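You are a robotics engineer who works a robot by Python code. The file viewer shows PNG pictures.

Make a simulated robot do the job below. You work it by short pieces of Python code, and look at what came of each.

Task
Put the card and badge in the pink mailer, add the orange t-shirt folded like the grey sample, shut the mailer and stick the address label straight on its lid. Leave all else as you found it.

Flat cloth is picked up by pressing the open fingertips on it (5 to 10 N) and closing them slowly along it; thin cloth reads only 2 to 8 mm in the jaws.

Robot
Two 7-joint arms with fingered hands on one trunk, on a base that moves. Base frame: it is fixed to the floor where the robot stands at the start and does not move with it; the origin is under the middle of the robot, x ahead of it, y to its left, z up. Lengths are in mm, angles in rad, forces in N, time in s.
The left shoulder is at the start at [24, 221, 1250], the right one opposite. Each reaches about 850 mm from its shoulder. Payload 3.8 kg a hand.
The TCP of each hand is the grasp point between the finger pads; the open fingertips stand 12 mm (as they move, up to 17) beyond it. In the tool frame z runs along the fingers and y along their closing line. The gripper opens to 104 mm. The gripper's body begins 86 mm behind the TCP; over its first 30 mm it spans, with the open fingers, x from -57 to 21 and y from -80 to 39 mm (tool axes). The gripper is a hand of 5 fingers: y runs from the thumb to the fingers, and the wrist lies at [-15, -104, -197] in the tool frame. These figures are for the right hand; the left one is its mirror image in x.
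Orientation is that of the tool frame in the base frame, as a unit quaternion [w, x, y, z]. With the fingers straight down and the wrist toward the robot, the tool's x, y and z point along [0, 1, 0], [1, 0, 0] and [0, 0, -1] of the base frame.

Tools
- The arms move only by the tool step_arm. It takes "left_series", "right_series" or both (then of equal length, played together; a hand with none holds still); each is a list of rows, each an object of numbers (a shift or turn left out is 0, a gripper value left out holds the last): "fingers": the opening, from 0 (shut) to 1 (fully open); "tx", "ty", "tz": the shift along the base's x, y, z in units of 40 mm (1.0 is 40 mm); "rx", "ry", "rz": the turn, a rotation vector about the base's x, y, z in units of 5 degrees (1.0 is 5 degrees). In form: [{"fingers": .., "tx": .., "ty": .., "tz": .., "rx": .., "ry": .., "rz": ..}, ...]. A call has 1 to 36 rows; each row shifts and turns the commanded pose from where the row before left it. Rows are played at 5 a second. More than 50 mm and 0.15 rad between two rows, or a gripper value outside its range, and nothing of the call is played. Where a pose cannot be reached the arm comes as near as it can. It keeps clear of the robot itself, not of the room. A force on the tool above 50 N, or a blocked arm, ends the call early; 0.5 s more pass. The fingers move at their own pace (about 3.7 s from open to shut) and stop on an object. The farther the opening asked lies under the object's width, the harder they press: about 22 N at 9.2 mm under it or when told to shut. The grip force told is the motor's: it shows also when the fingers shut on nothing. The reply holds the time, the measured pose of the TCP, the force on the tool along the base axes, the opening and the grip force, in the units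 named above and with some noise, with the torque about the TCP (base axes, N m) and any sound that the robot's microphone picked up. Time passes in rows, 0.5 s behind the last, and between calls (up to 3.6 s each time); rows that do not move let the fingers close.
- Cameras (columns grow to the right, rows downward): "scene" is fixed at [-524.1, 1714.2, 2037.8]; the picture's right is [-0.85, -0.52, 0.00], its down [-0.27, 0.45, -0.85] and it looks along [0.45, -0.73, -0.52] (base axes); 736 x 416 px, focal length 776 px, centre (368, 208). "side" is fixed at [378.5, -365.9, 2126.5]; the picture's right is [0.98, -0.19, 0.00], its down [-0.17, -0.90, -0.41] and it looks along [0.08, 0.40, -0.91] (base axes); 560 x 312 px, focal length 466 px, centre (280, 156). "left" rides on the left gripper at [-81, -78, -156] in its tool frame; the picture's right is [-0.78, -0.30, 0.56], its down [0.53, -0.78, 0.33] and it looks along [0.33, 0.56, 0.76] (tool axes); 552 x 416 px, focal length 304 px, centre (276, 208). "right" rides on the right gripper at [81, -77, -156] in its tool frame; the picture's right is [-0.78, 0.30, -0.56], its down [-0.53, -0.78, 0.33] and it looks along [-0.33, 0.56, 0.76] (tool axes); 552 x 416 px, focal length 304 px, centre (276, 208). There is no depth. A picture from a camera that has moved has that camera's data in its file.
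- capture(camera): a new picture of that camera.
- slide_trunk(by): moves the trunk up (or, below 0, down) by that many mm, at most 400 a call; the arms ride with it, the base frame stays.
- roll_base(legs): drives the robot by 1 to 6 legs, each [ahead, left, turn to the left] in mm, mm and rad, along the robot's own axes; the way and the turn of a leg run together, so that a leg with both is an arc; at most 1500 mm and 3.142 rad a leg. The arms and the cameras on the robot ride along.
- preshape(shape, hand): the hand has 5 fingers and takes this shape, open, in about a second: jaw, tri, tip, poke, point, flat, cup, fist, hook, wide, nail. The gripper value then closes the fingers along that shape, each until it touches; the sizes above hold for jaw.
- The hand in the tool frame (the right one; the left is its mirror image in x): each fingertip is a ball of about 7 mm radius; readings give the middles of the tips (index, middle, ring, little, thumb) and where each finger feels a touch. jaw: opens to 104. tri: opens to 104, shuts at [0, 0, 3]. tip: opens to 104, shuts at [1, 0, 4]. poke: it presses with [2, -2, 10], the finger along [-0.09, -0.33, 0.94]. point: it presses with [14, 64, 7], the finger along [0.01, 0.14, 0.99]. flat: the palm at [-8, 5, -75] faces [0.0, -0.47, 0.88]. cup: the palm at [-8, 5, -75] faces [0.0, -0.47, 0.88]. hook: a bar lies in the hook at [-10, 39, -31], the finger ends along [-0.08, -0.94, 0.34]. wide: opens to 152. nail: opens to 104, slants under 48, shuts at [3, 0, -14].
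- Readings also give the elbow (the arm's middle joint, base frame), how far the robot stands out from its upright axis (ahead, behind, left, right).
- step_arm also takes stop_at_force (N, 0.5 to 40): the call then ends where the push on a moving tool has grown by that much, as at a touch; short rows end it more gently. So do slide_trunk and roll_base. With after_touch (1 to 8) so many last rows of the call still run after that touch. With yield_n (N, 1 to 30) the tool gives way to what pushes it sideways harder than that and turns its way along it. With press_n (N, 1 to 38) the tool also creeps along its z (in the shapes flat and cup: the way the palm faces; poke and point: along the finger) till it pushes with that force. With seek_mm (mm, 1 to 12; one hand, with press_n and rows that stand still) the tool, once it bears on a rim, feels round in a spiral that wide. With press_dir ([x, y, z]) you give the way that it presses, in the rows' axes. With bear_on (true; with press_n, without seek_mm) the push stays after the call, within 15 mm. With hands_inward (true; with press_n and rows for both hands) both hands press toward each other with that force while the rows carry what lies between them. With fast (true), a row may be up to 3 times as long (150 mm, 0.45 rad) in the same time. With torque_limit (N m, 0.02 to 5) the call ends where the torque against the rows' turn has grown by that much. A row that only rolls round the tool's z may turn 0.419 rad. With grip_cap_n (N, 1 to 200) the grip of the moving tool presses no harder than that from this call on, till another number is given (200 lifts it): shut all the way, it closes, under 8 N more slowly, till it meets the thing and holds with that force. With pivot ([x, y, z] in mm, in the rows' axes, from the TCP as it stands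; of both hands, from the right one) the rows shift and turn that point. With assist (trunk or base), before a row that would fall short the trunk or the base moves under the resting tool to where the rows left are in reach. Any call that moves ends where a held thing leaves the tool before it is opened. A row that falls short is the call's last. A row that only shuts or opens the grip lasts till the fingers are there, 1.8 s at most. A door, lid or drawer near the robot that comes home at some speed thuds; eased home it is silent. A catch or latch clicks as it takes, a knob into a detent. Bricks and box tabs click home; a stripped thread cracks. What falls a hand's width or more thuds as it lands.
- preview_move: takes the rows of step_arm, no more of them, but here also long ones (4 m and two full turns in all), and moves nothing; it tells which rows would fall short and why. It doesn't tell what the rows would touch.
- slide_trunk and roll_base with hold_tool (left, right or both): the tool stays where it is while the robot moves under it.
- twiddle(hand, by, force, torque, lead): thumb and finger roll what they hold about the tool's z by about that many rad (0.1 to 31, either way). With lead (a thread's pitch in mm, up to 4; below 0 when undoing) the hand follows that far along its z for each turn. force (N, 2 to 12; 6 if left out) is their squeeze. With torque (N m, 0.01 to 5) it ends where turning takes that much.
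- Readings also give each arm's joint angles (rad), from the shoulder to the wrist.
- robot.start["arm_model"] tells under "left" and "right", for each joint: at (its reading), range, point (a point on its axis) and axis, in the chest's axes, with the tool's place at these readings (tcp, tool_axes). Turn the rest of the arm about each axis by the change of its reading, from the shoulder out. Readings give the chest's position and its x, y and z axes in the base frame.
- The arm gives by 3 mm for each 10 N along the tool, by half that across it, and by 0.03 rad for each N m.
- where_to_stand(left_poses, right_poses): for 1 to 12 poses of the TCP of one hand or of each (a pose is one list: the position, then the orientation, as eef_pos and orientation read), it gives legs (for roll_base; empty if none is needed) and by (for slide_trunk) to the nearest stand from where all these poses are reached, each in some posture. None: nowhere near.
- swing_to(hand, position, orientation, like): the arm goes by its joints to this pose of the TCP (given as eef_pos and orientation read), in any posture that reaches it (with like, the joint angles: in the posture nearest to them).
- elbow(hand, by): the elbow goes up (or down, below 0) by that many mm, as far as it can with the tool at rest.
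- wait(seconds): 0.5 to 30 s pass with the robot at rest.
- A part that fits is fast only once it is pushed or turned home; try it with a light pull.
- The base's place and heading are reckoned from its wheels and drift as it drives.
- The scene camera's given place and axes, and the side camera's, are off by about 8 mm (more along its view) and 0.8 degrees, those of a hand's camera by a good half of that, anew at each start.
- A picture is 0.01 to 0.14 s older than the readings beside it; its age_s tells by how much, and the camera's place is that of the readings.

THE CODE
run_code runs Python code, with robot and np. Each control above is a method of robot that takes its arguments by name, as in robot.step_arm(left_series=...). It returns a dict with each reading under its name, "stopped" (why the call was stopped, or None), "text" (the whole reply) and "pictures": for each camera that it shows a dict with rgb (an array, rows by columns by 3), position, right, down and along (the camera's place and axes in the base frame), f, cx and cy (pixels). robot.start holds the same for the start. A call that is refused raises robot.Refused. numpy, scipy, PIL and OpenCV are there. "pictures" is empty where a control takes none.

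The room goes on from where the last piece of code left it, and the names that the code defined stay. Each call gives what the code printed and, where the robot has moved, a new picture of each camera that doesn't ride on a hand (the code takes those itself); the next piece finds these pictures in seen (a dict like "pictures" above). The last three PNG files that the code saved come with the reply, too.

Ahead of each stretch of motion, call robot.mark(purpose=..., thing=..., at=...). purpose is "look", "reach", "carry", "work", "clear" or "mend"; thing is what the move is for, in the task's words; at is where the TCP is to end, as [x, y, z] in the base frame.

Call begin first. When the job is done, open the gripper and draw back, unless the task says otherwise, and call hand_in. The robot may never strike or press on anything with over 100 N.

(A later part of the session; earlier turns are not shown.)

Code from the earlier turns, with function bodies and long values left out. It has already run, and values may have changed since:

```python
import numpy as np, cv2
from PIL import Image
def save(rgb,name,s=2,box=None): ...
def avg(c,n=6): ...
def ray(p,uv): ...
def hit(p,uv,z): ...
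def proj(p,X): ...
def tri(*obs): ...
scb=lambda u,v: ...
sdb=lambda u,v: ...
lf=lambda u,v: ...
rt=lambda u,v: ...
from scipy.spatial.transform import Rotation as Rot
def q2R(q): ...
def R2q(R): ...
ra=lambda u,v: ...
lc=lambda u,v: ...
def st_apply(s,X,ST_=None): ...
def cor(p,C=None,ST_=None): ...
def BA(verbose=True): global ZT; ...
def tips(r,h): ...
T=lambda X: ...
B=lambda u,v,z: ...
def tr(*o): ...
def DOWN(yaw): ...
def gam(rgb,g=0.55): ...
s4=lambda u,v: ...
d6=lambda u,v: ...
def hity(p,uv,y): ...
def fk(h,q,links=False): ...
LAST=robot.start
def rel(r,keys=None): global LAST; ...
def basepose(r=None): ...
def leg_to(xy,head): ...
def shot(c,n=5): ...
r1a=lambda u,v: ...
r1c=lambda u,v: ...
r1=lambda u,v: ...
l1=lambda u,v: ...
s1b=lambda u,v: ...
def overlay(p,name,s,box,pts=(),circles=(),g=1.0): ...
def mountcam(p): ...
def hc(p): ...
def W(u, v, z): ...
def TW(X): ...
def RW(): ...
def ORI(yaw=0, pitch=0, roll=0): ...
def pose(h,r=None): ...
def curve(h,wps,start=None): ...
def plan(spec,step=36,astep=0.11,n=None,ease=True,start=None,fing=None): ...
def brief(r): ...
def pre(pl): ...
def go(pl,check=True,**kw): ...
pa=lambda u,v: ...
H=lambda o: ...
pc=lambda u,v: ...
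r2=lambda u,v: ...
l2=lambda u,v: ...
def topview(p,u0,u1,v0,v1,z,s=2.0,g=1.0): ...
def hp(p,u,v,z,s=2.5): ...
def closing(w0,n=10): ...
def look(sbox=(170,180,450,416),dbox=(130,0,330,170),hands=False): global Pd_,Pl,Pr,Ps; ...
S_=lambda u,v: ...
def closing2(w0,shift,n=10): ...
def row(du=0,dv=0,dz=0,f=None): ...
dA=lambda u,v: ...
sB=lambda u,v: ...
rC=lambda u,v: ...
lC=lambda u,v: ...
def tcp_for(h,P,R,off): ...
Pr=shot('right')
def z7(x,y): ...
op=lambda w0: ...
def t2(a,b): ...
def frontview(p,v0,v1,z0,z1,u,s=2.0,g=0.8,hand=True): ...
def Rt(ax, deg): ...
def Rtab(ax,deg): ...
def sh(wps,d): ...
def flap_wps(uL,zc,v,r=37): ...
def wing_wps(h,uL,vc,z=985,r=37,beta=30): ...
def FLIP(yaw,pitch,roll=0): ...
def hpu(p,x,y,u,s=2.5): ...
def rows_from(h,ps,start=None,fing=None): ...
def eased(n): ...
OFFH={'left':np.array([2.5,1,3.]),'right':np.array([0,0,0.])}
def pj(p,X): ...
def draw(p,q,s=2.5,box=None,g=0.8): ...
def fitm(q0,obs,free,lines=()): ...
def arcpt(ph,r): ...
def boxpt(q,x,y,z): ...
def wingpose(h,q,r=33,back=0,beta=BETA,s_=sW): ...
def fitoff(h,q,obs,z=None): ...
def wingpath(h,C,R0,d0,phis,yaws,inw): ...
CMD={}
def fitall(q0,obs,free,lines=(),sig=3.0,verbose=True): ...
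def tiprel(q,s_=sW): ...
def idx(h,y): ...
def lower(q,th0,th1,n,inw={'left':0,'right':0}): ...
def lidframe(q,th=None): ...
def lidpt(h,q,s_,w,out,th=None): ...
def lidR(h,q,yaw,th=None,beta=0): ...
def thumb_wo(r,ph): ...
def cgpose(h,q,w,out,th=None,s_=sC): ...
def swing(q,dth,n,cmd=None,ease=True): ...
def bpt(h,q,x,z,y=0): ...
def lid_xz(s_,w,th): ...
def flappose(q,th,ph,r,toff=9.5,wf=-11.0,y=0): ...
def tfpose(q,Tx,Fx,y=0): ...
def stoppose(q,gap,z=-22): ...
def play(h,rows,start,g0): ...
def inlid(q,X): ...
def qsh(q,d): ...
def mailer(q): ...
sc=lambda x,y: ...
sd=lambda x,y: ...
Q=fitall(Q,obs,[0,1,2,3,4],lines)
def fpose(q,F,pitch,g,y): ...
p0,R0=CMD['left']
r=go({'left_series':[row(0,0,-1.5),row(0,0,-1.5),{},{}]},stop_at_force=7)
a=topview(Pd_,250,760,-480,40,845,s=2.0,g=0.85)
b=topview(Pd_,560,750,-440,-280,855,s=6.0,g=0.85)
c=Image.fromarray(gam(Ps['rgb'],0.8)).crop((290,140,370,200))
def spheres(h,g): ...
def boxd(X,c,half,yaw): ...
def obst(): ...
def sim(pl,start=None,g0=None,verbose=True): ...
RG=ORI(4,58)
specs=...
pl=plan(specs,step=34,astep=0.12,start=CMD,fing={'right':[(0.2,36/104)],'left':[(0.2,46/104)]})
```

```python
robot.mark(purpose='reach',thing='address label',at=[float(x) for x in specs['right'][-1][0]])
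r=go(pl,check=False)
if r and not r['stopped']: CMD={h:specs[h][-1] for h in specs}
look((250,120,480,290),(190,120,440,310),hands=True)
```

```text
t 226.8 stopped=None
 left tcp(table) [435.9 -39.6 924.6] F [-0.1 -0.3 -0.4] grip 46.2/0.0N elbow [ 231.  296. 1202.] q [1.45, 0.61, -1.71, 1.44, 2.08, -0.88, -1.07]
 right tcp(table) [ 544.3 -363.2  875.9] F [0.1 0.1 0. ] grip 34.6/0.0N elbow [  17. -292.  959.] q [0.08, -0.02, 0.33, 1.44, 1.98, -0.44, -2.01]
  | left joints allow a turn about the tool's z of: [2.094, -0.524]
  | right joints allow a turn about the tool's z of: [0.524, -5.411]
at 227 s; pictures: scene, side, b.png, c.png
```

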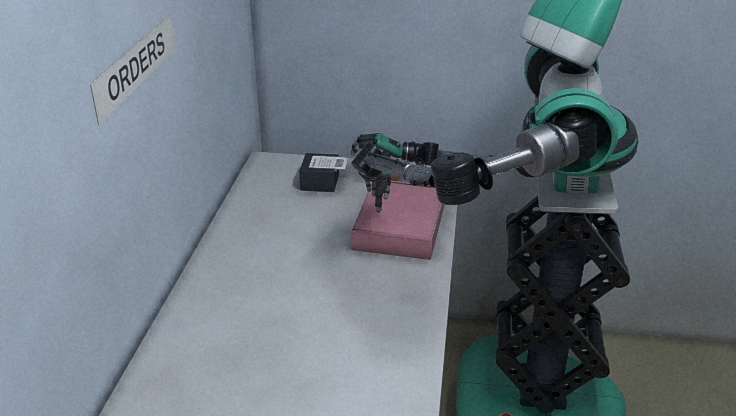

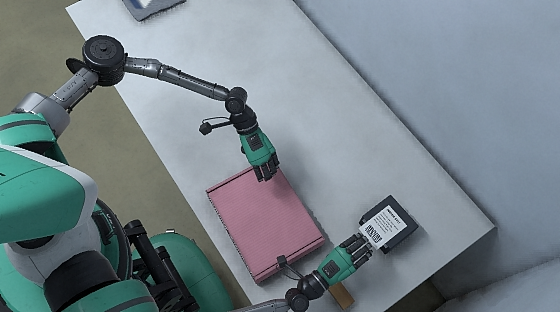

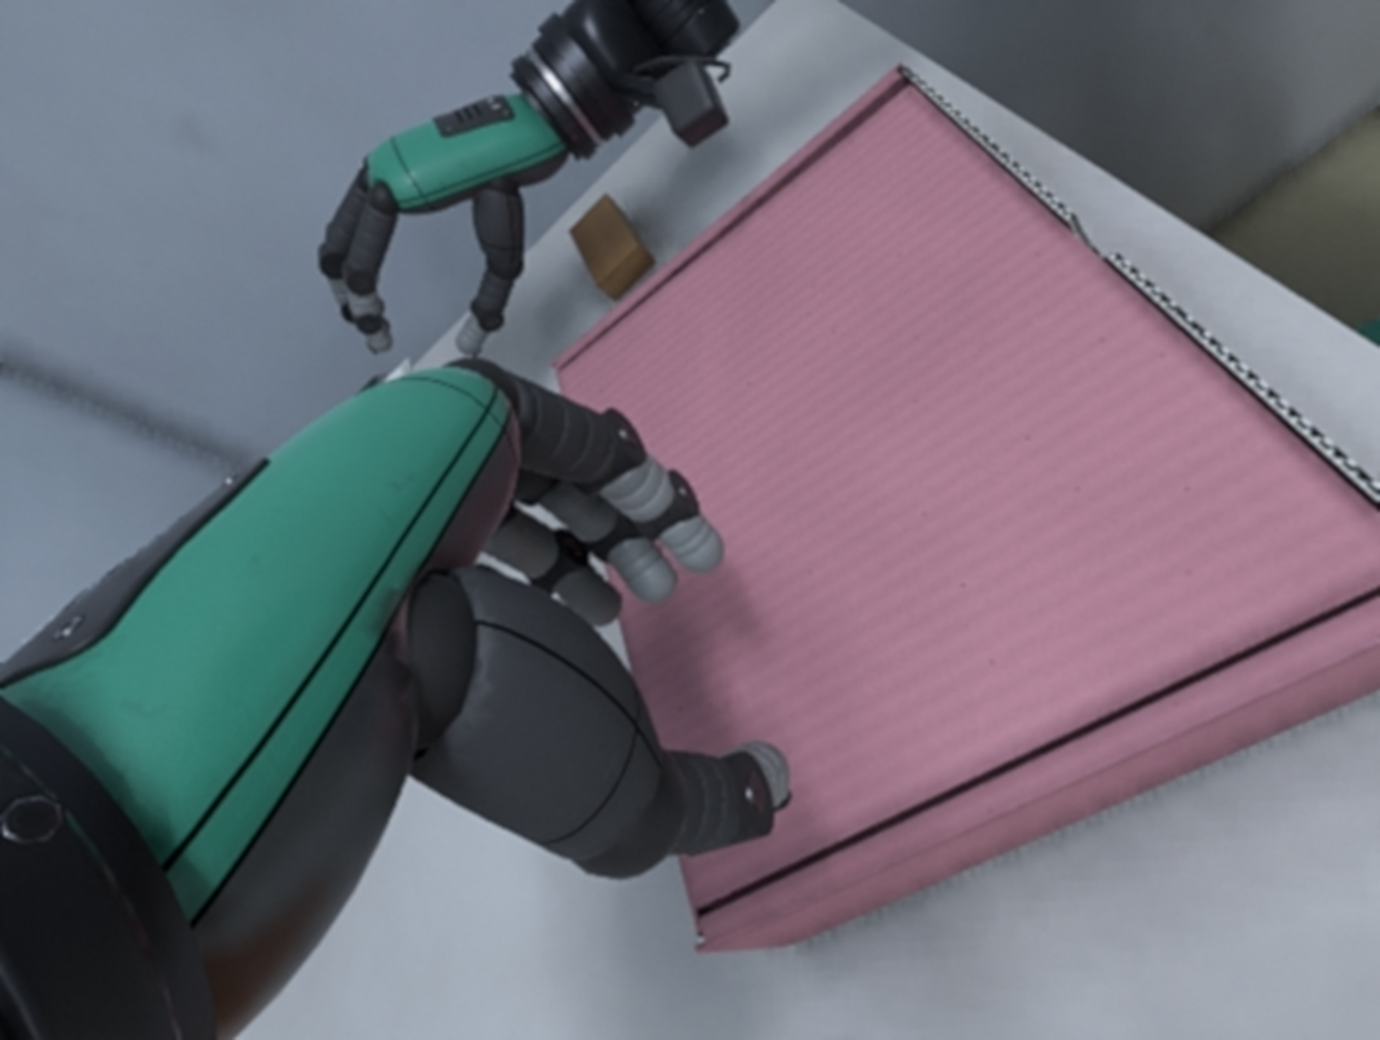

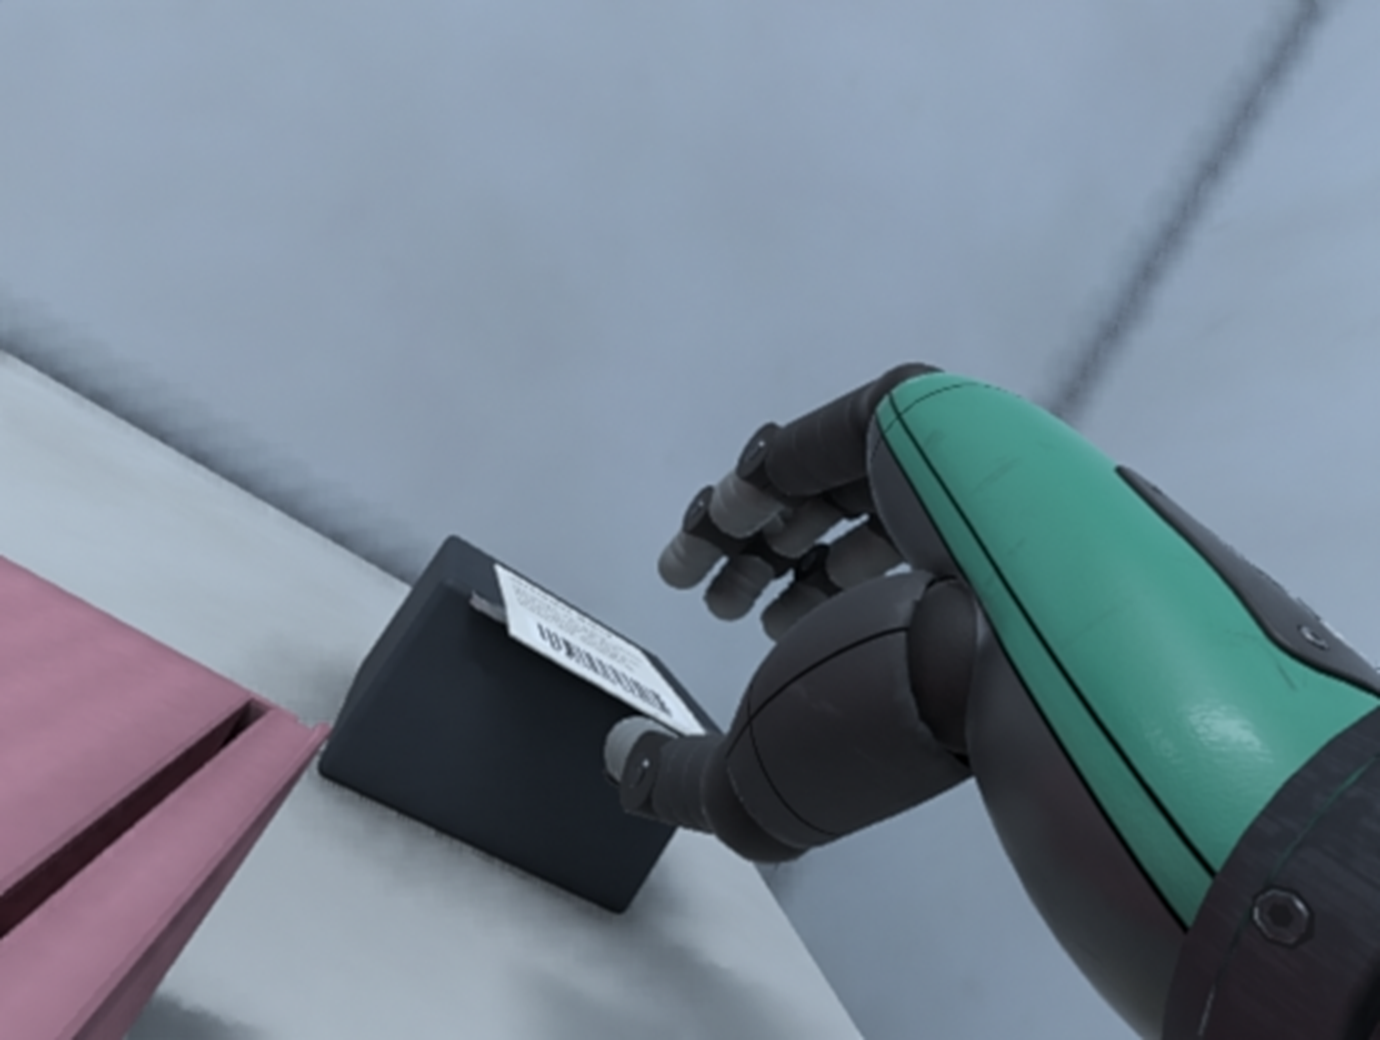

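```python
im=Image.fromarray(gam(Pr['rgb'],0.7)).crop((110,195,310,380)); im.resize((1400,1295),Image.LANCZOS).save('a.png')
topview(Pd_,480,750,-460,-260,855,s=5.0,g=0.8).save('b.png')
for z in(775,777,779.4,782): print(z,'bottom corners',hp(Pr,320,773,z),hp(Pr,623,914,z))
for u in(578,582,586): print(u,'NL',hpu(Pr,509,634,u),'edge pt',hpu(Pr,690,735,u+3))
for u in(692,696): print('FL',hpu(Pr,494,564,u))
for u in(602,606): print('bar',hpu(Pr,470,601,u))
print('tips',[TW(t).round(1).tolist() for t in tips(LAST,'right')])
print('tips in picture',[(proj(hc(Pr),t)*2.5).round().tolist() for t in tips(LAST,'right')])
print('cam',TW(hc(Pr)['position']))
# mailer's back right corner
print([hp(Pr,330,726,z) for z in(840,842,844.5)],boxpt(Q,0,-150.5,844.5))
```

```text
775 bottom corners [ 622.5 -311.2  775. ] [ 626.9 -430.6  775. ]
777 bottom corners [ 618.2 -310.9  777. ] [ 622.5 -428.4  777. ]
779.4 bottom corners [ 613.  -310.7  779.4] [ 617.2 -425.7  779.4]
782 bottom corners [ 607.3 -310.4  782. ] [ 611.4 -422.7  782. ]
578 NL [ 578.  -330.6  852. ] edge pt [ 581.  -394.2  852.5]
582 NL [ 582.  -331.2  851.3] edge pt [ 585.  -396.   851.7]
586 NL [ 586.  -331.8  850.5] edge pt [ 589.  -397.8  850.9]
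FL [ 692.  -326.4  852. ]
FL [ 696.  -326.7  851.5]
bar [ 602.  -318.7  850.1]
bar [ 606.  -319.1  849.4]
tips [[560.2, -356.2, 894.4], [562.0, -373.0, 895.1], [560.9, -390.3, 897.7], [552.7, -406.3, 905.4], [532.9, -364.0, 852.0]]
tips in picture [[681.0, 564.0], [730.0, 593.0], [785.0, 618.0], [855.0, 630.0], [637.0, 753.0]]
cam [ 365.  -297.9  893.4]
[array([ 497.5, -301.8,  840. ]), array([ 492.6, -301.7,  842. ]), array([ 486.4, -301.5,  844.5])] [ 488.  -298.6  844.5]
at 227 s; pictures: a.png, b.png
```

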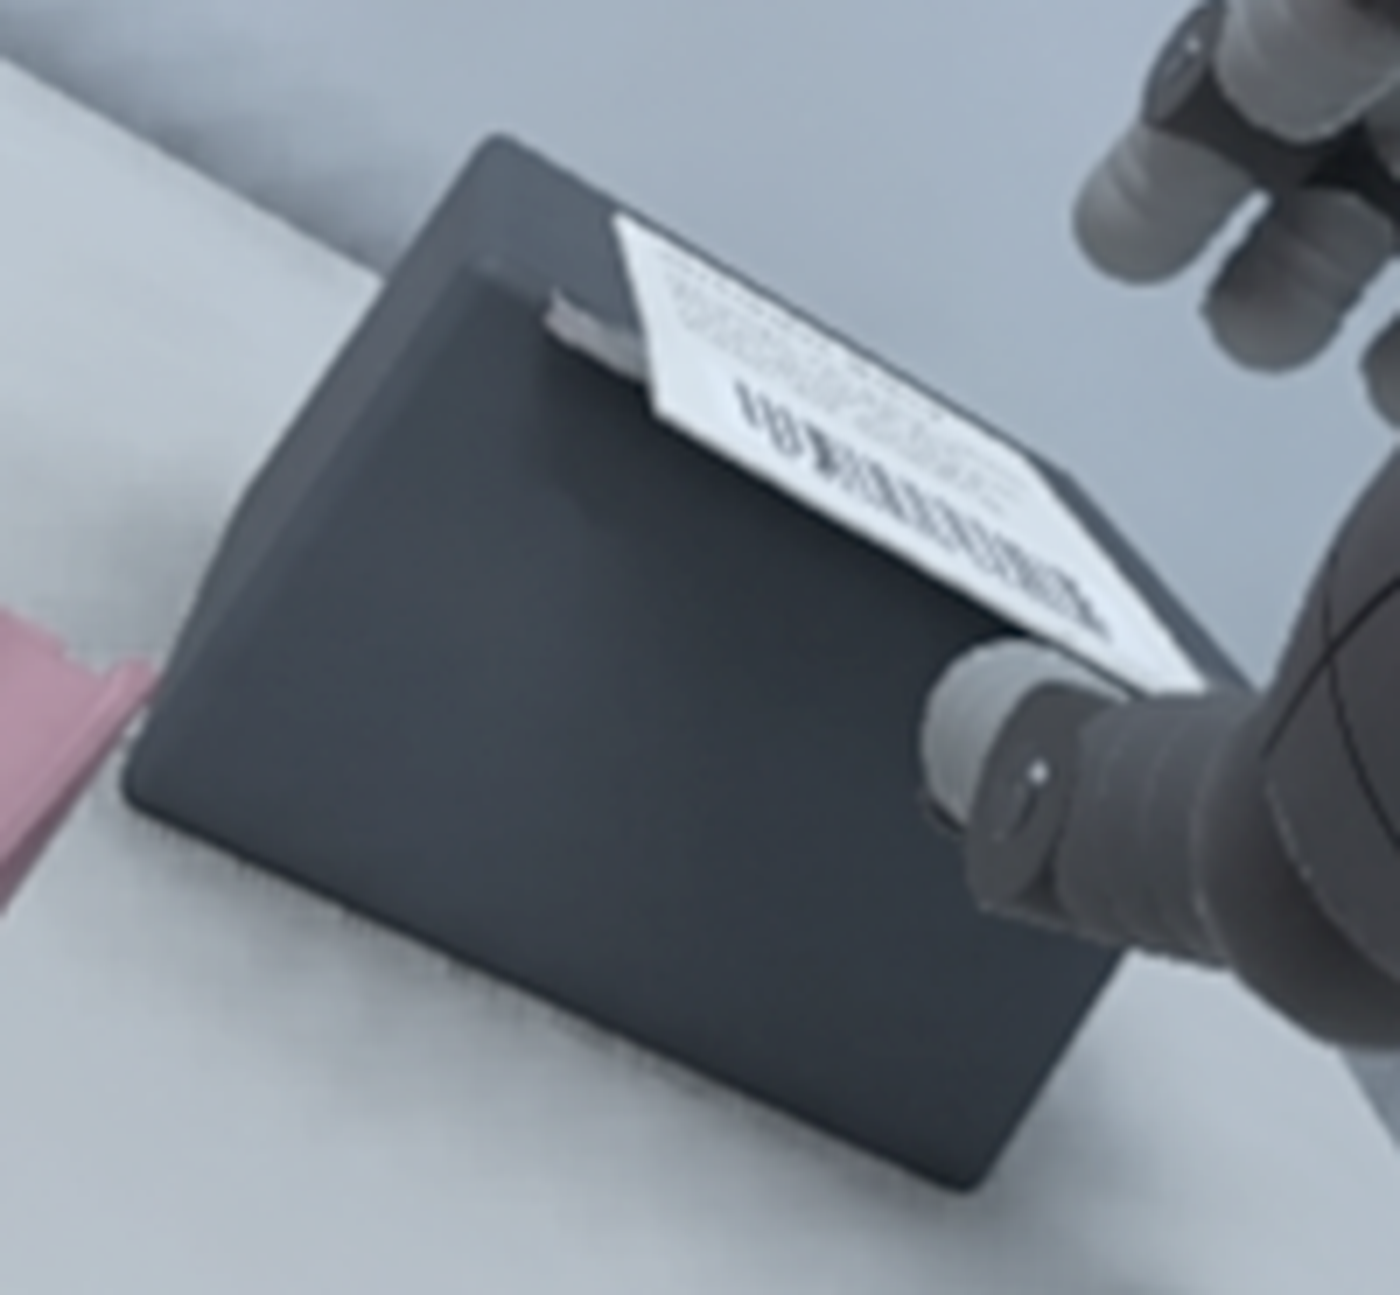

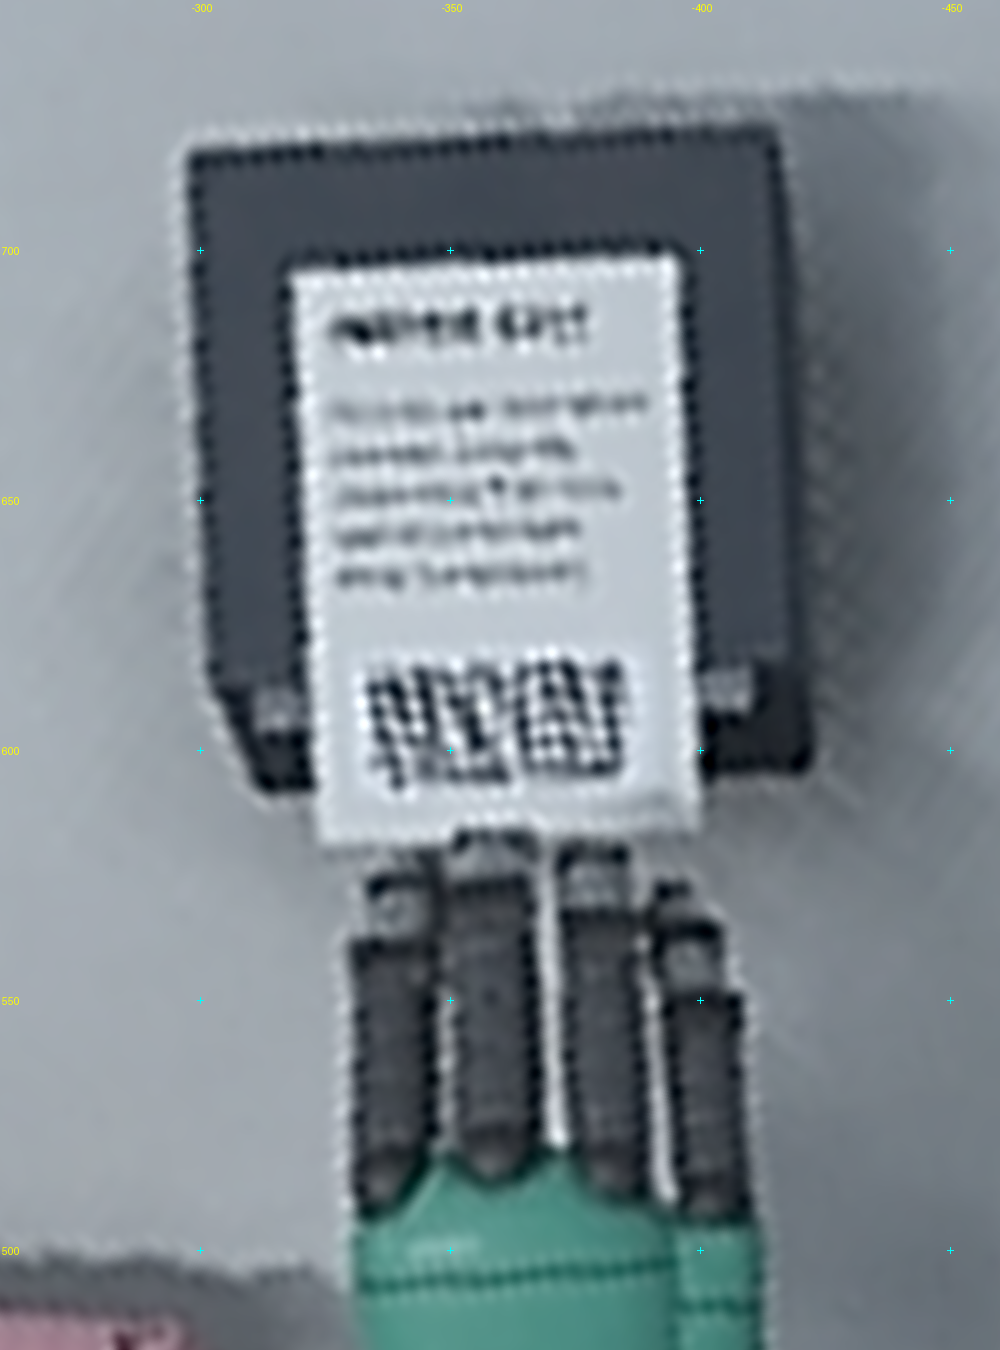

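```python
Pr0=Pr
OFFH['right']=np.array([0,-7,0.5])
sp={'right':[(W(570,-368.5,859),ORI(3.5,58)),(W(595,-369.5,854.5),ORI(3,58))]}
pl=plan(sp,step=16,start=CMD,fing={'right':[(0.0,22/104)]})
sim(pl,start=CMD)
robot.mark(purpose='reach',thing='address label',at=[float(x) for x in sp['right'][-1][0]])
r=go(pl)
if r and not r['stopped']: CMD['right']=sp['right'][-1]
look((250,120,480,290),(190,120,440,310),hands=True)
```

```text
0 | l [436.0, -40.0, 925.0] g 46 mailer 63(#12) | r [550.0, -365.0, 871.0] g 29 mailer 20(#18) | hh 189
 1 | l [436.0, -40.0, 925.0] g 46 mailer 63(#12) | r [562.0, -368.0, 863.0] g 23 mailer 12(#18) | hh 189
 2 | l [436.0, -40.0, 925.0] g 46 mailer 63(#12) | r [575.0, -369.0, 858.0] g 22 mailer 7(#18) | hh 189
 3 | l [436.0, -40.0, 925.0] g 46 mailer 63(#12) | r [589.0, -369.0, 855.0] g 22 mailer 4(#18) | hh 187
 4 | l [436.0, -40.0, 925.0] g 46 mailer 63(#12) | r [595.0, -369.0, 854.0] g 22 mailer 4(#18) | hh 187
PREVIEW every row is in reach
t 228.2 stopped=None
 left tcp(table) [436.  -39.6 924.6] F [-0.1 -0.1 -0.3] grip 46.2/0.1N elbow [ 232.  295. 1205.] q [1.46, 0.6, -1.73, 1.45, 2.1, -0.87, -1.08]
 right tcp(table) [ 594.3 -368.7  854. ] F [ 0.1 -0.2  0.3] grip 21.3/0.1N elbow [  77. -295.  973.] q [0.3, -0.02, 0.38, 1.12, 2.08, -0.51, -2.22]
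  | right joints allow a turn about the tool's z of: [0.524, -5.585]
at 228 s; pictures: scene, side, b.png, c.png
```

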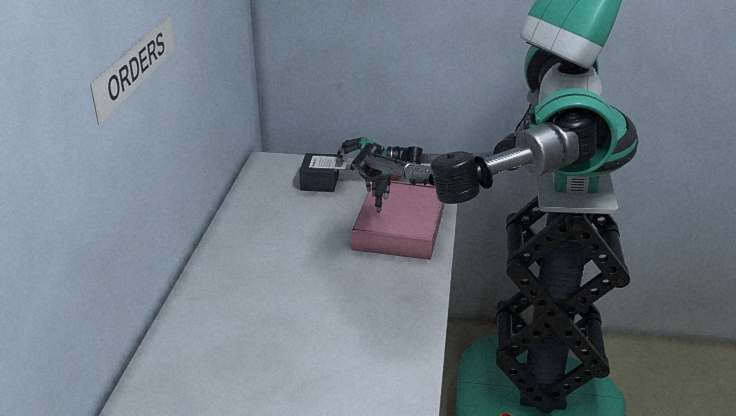

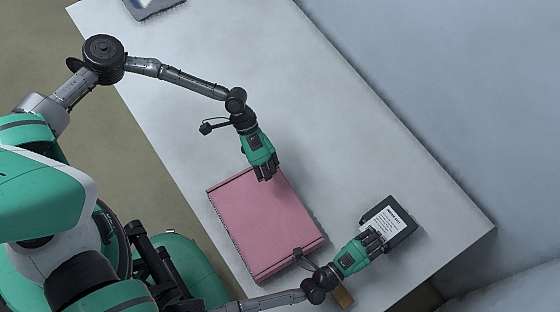

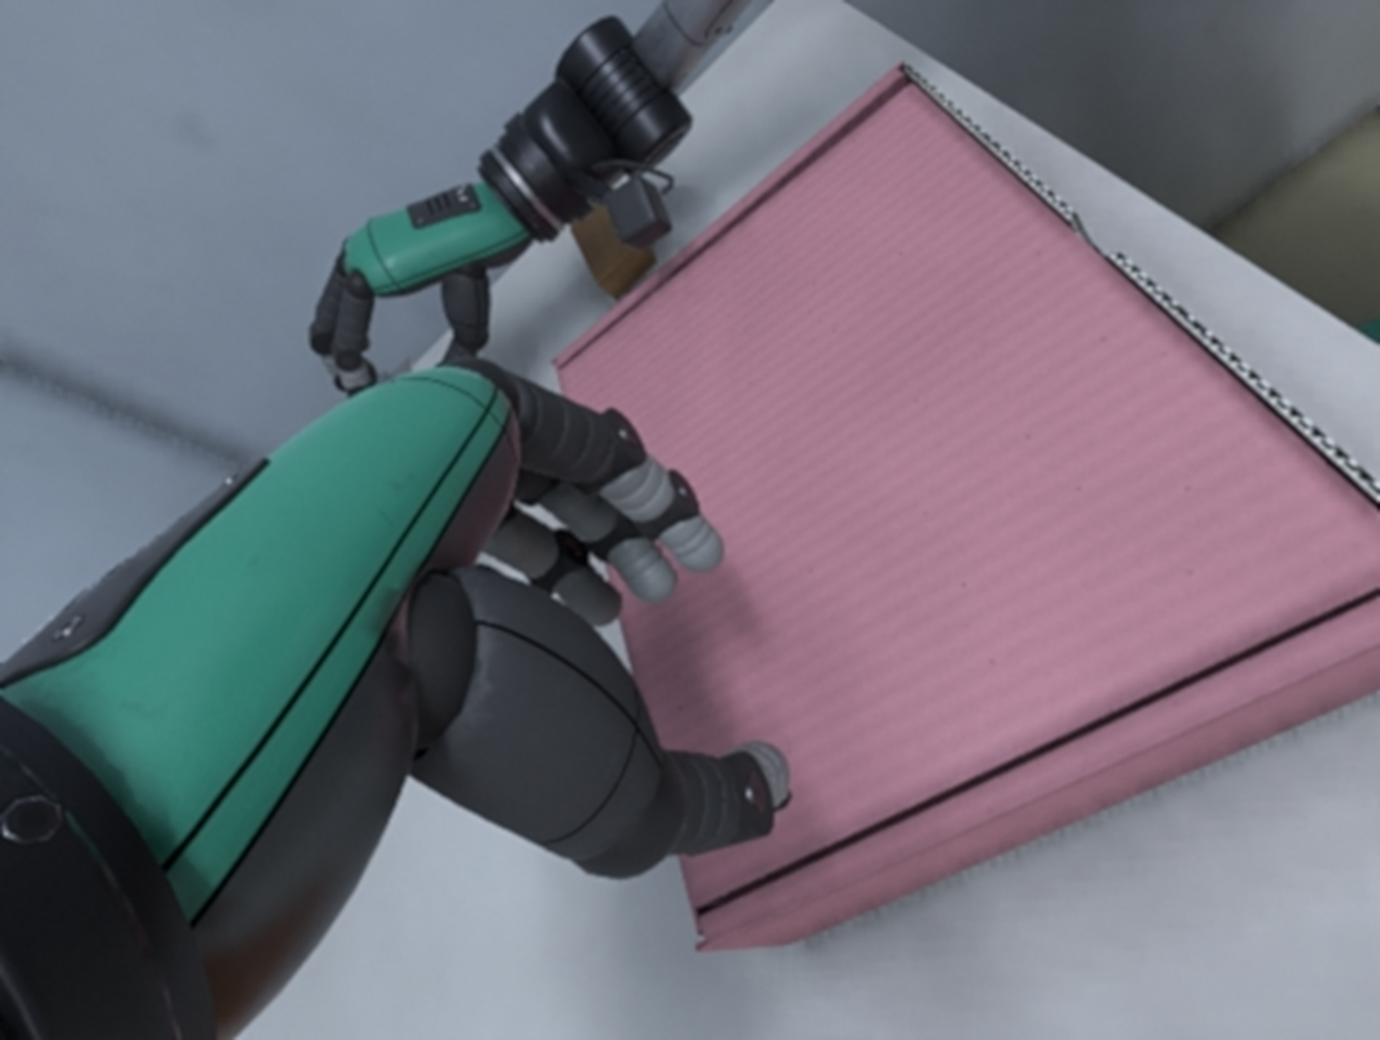

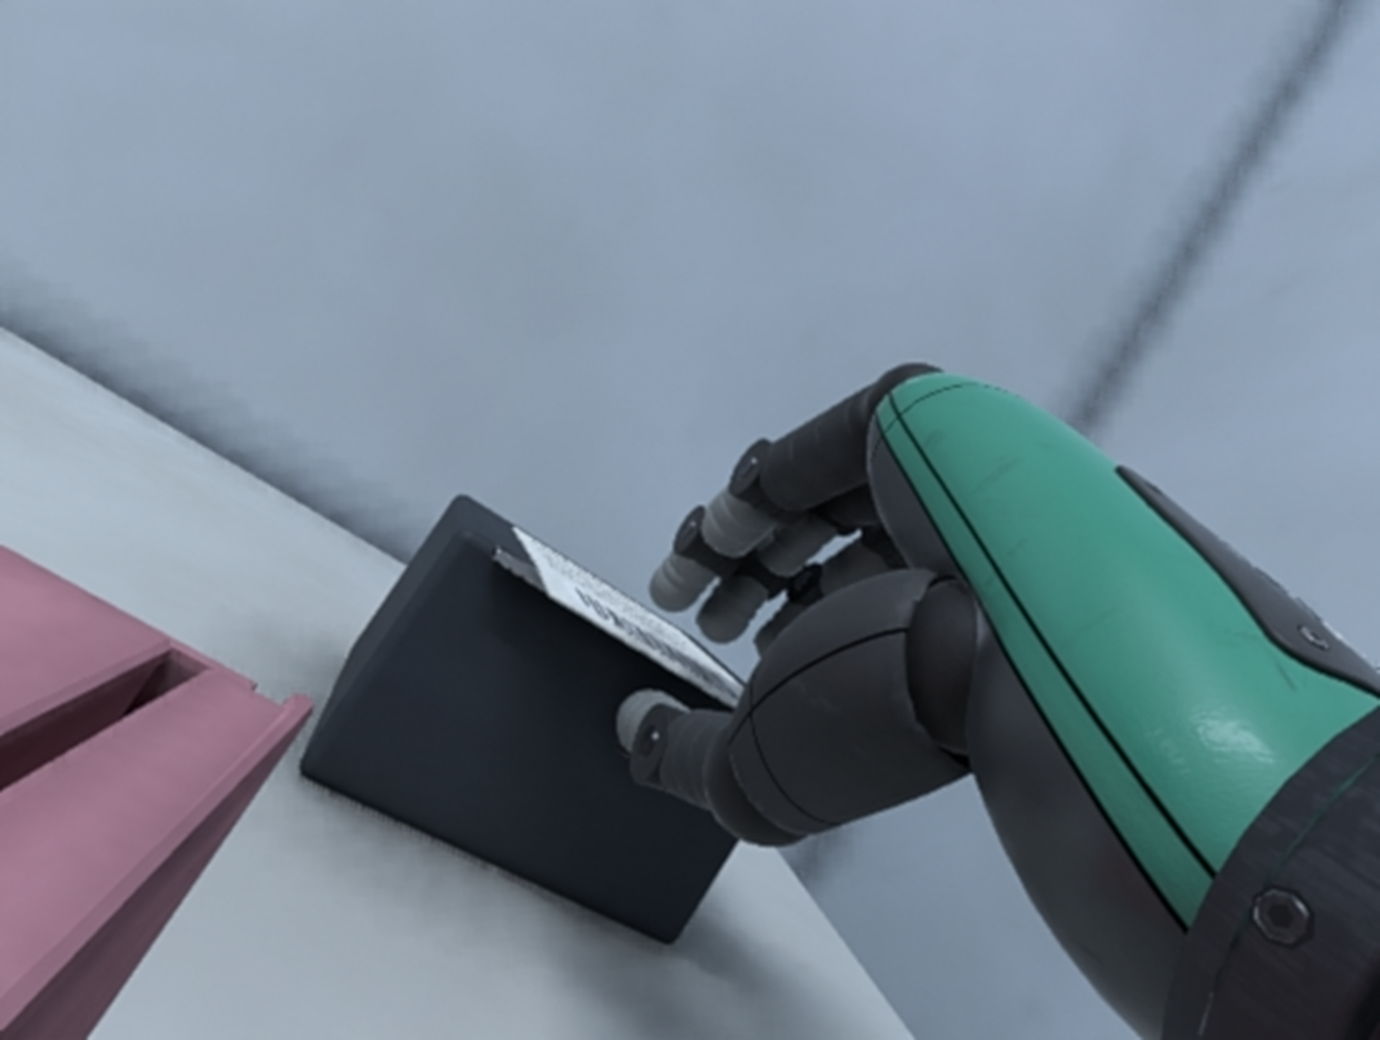

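```python
im=Image.fromarray(gam(Pr['rgb'],0.7)).crop((110,180,310,385)); im.resize((1400,1435),Image.LANCZOS).save('a.png')
topview(Pd_,480,750,-460,-260,855,s=5.0,g=0.8).save('b.png')
def t2(a,b): 
    X,e=tri((hc(Pr0),np.array(a)/2.5),(hc(Pr),np.array(b)/2.5)); return TW(X),e.round(1)
print('NL',t2((509.5,634.5),(549,597)))
print('FL',t2((494.5,563),(512,526)))
print('bar',t2((470,601),(492,557)))
print('botL',t2((320,773),(301,772)))
print('botR',t2((623,914),(671,944)))
for u in(578,582,586): print(u,'NL',hpu(Pr,549,597,u))
print('tips',[TW(t).round(1).tolist() for t in tips(LAST,'right')])
print('tips in picture',[(proj(hc(Pr),t)*2.5).round().tolist() for t in tips(LAST,'right')])
```

```text
NL (array([ 587.9, -332.6,  850. ]), array([0.3, 0.3]))
FL (array([ 708.1, -327.9,  850.5]), array([0.2, 0.2]))
bar (array([ 616.5, -319.9,  847.5]), array([0.1, 0.1]))
botL (array([ 563.3, -308.1,  802.3]), array([0.1, 0.1]))
botR (array([ 625.6, -430. ,  775.2]), array([0.3, 0.3]))
578 NL [ 578.  -331.   851.1]
582 NL [ 582.  -331.8  850.6]
586 NL [ 586.  -332.5  850.1]
tips [[606.6, -361.9, 868.0], [609.3, -378.7, 866.9], [606.6, -396.1, 870.6], [598.6, -412.3, 878.3], [586.4, -369.0, 836.1]]
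tips in picture [[675.0, 581.0], [720.0, 615.0], [780.0, 638.0], [851.0, 651.0], [646.0, 725.0]]
at 228 s; pictures: a.png, b.png
```

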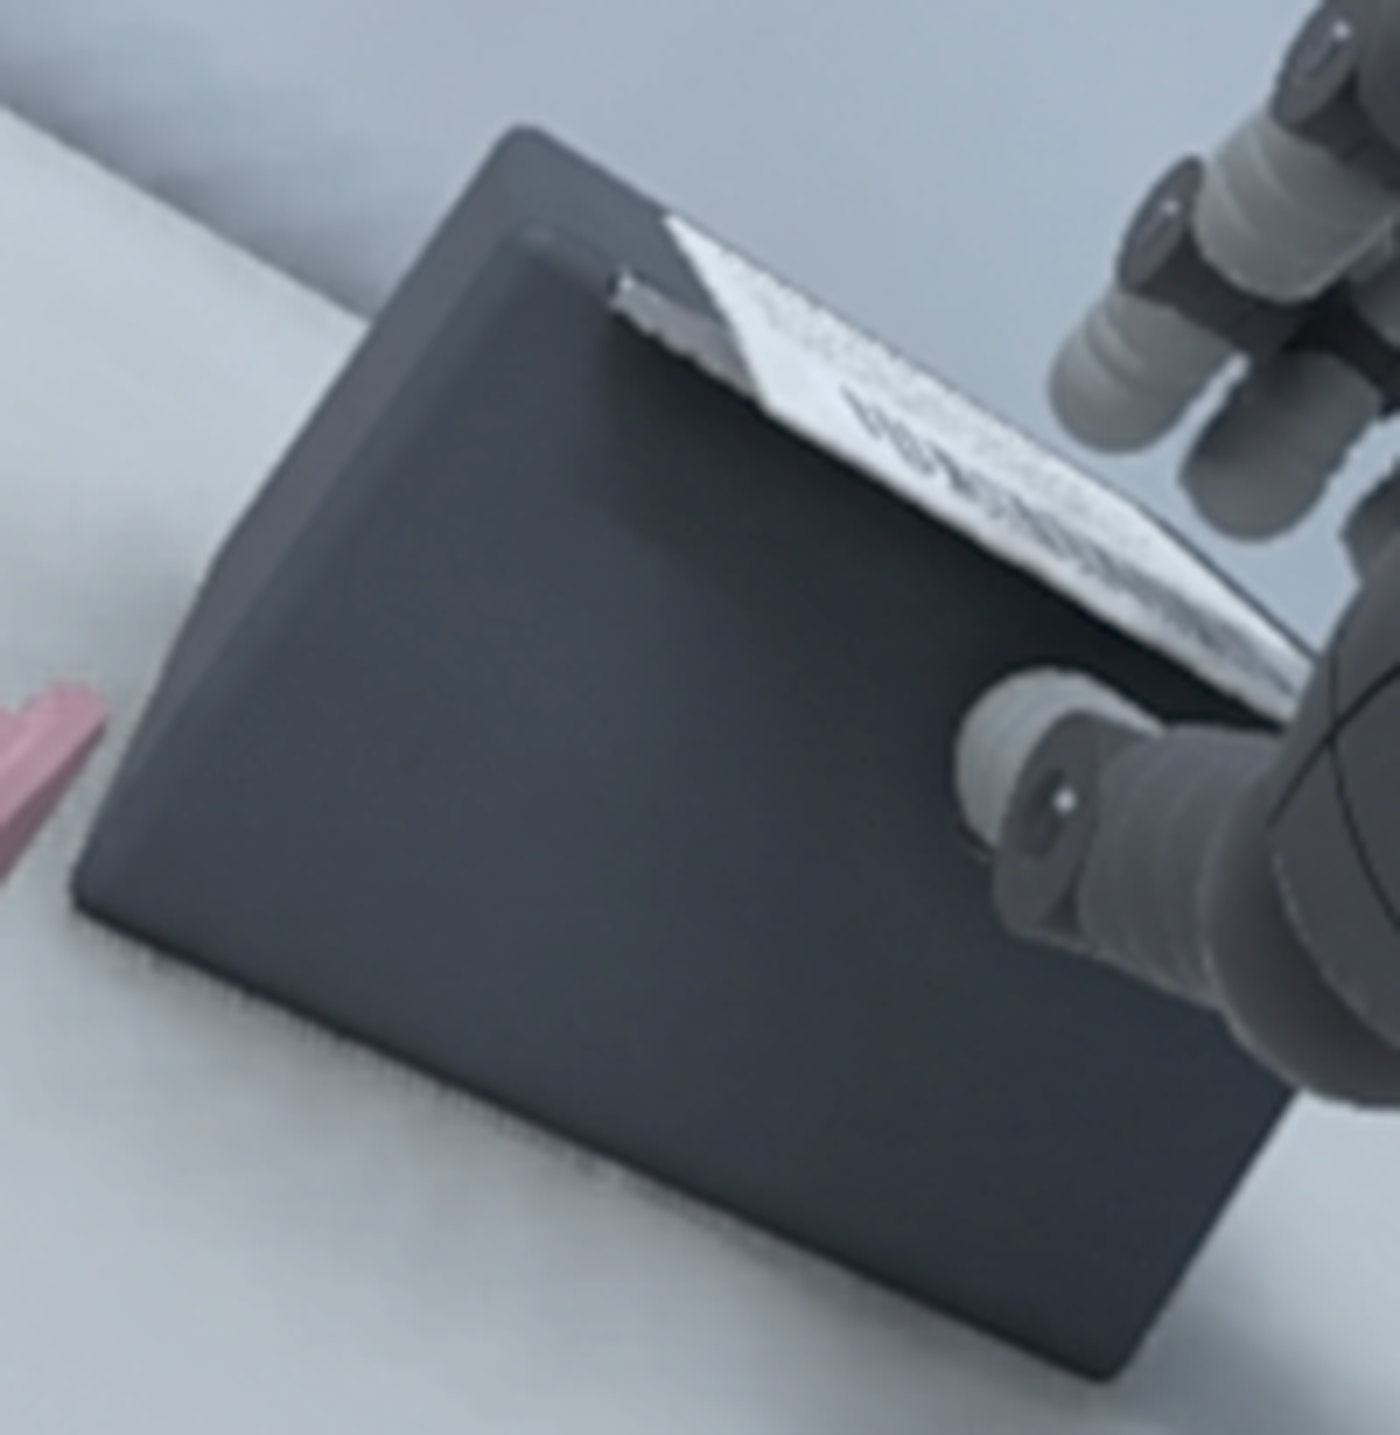

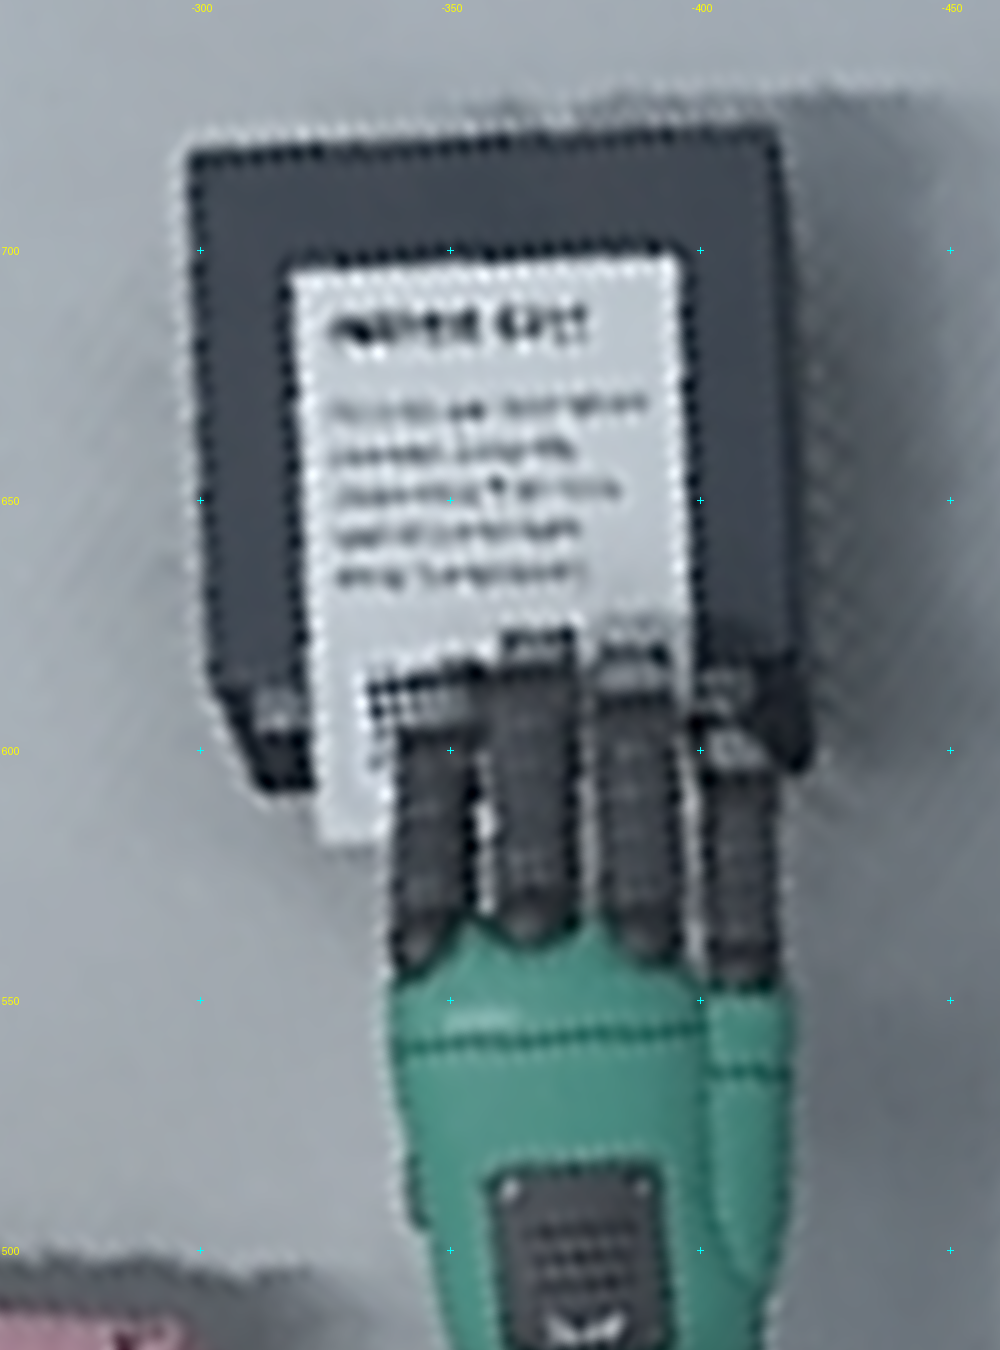

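```python
p0,R0=CMD['right']
rows=[row(4,0,-0.5,f=10),row(3.5,0,-0.3,f=0),{},{},{}]
tgt=W(*(TW(p0)+[7.5,0,-0.8]))
robot.mark(purpose='reach',thing='address label',at=[float(x) for x in tgt])
r=go({'right_series':rows},grip_cap_n=10)
if r and not r['stopped']: CMD['right']=(tgt,R0)
look((250,120,480,290),(190,120,440,310),hands=True)
im=Image.fromarray(gam(Pr['rgb'],0.7)).crop((110,180,310,385)); im.resize((1200,1230),Image.LANCZOS).save('c.png')
topview(Pd_,480,750,-460,-260,855,s=4.0,g=0.8).save('b.png')
```

```text
PREVIEW every row is in reach
t 229.7 stopped=None
 left tcp(table) [435.7 -39.3 924.7] F [-0.1  0.2 -0.3] grip 46.2/0.0N elbow [ 232.  295. 1205.] q [1.46, 0.6, -1.73, 1.45, 2.1, -0.87, -1.08]
 right tcp(table) [ 601.8 -369.1  855.8] F [ 0.2 -0.1  3.9] grip 1.8/9.6N elbow [  85. -296.  976.] q [0.33, -0.02, 0.39, 1.09, 2.09, -0.52, -2.24]
  | left_mean force: [-0.11, -0.04, -0.2]
  | right_mean force: [-0.32, -0.51, 2.19]
  | right_touch: [[6.4, 2.4, 6.2], [-12.4, 1.8, 6.6], [-28.4, 0.6, 3.3], -, [-0.5, -4.0, -5.9]]
  | right joints allow a turn about the tool's z of: [0.524, -5.585]
at 230 s; pictures: scene, side, c.png, b.png
```

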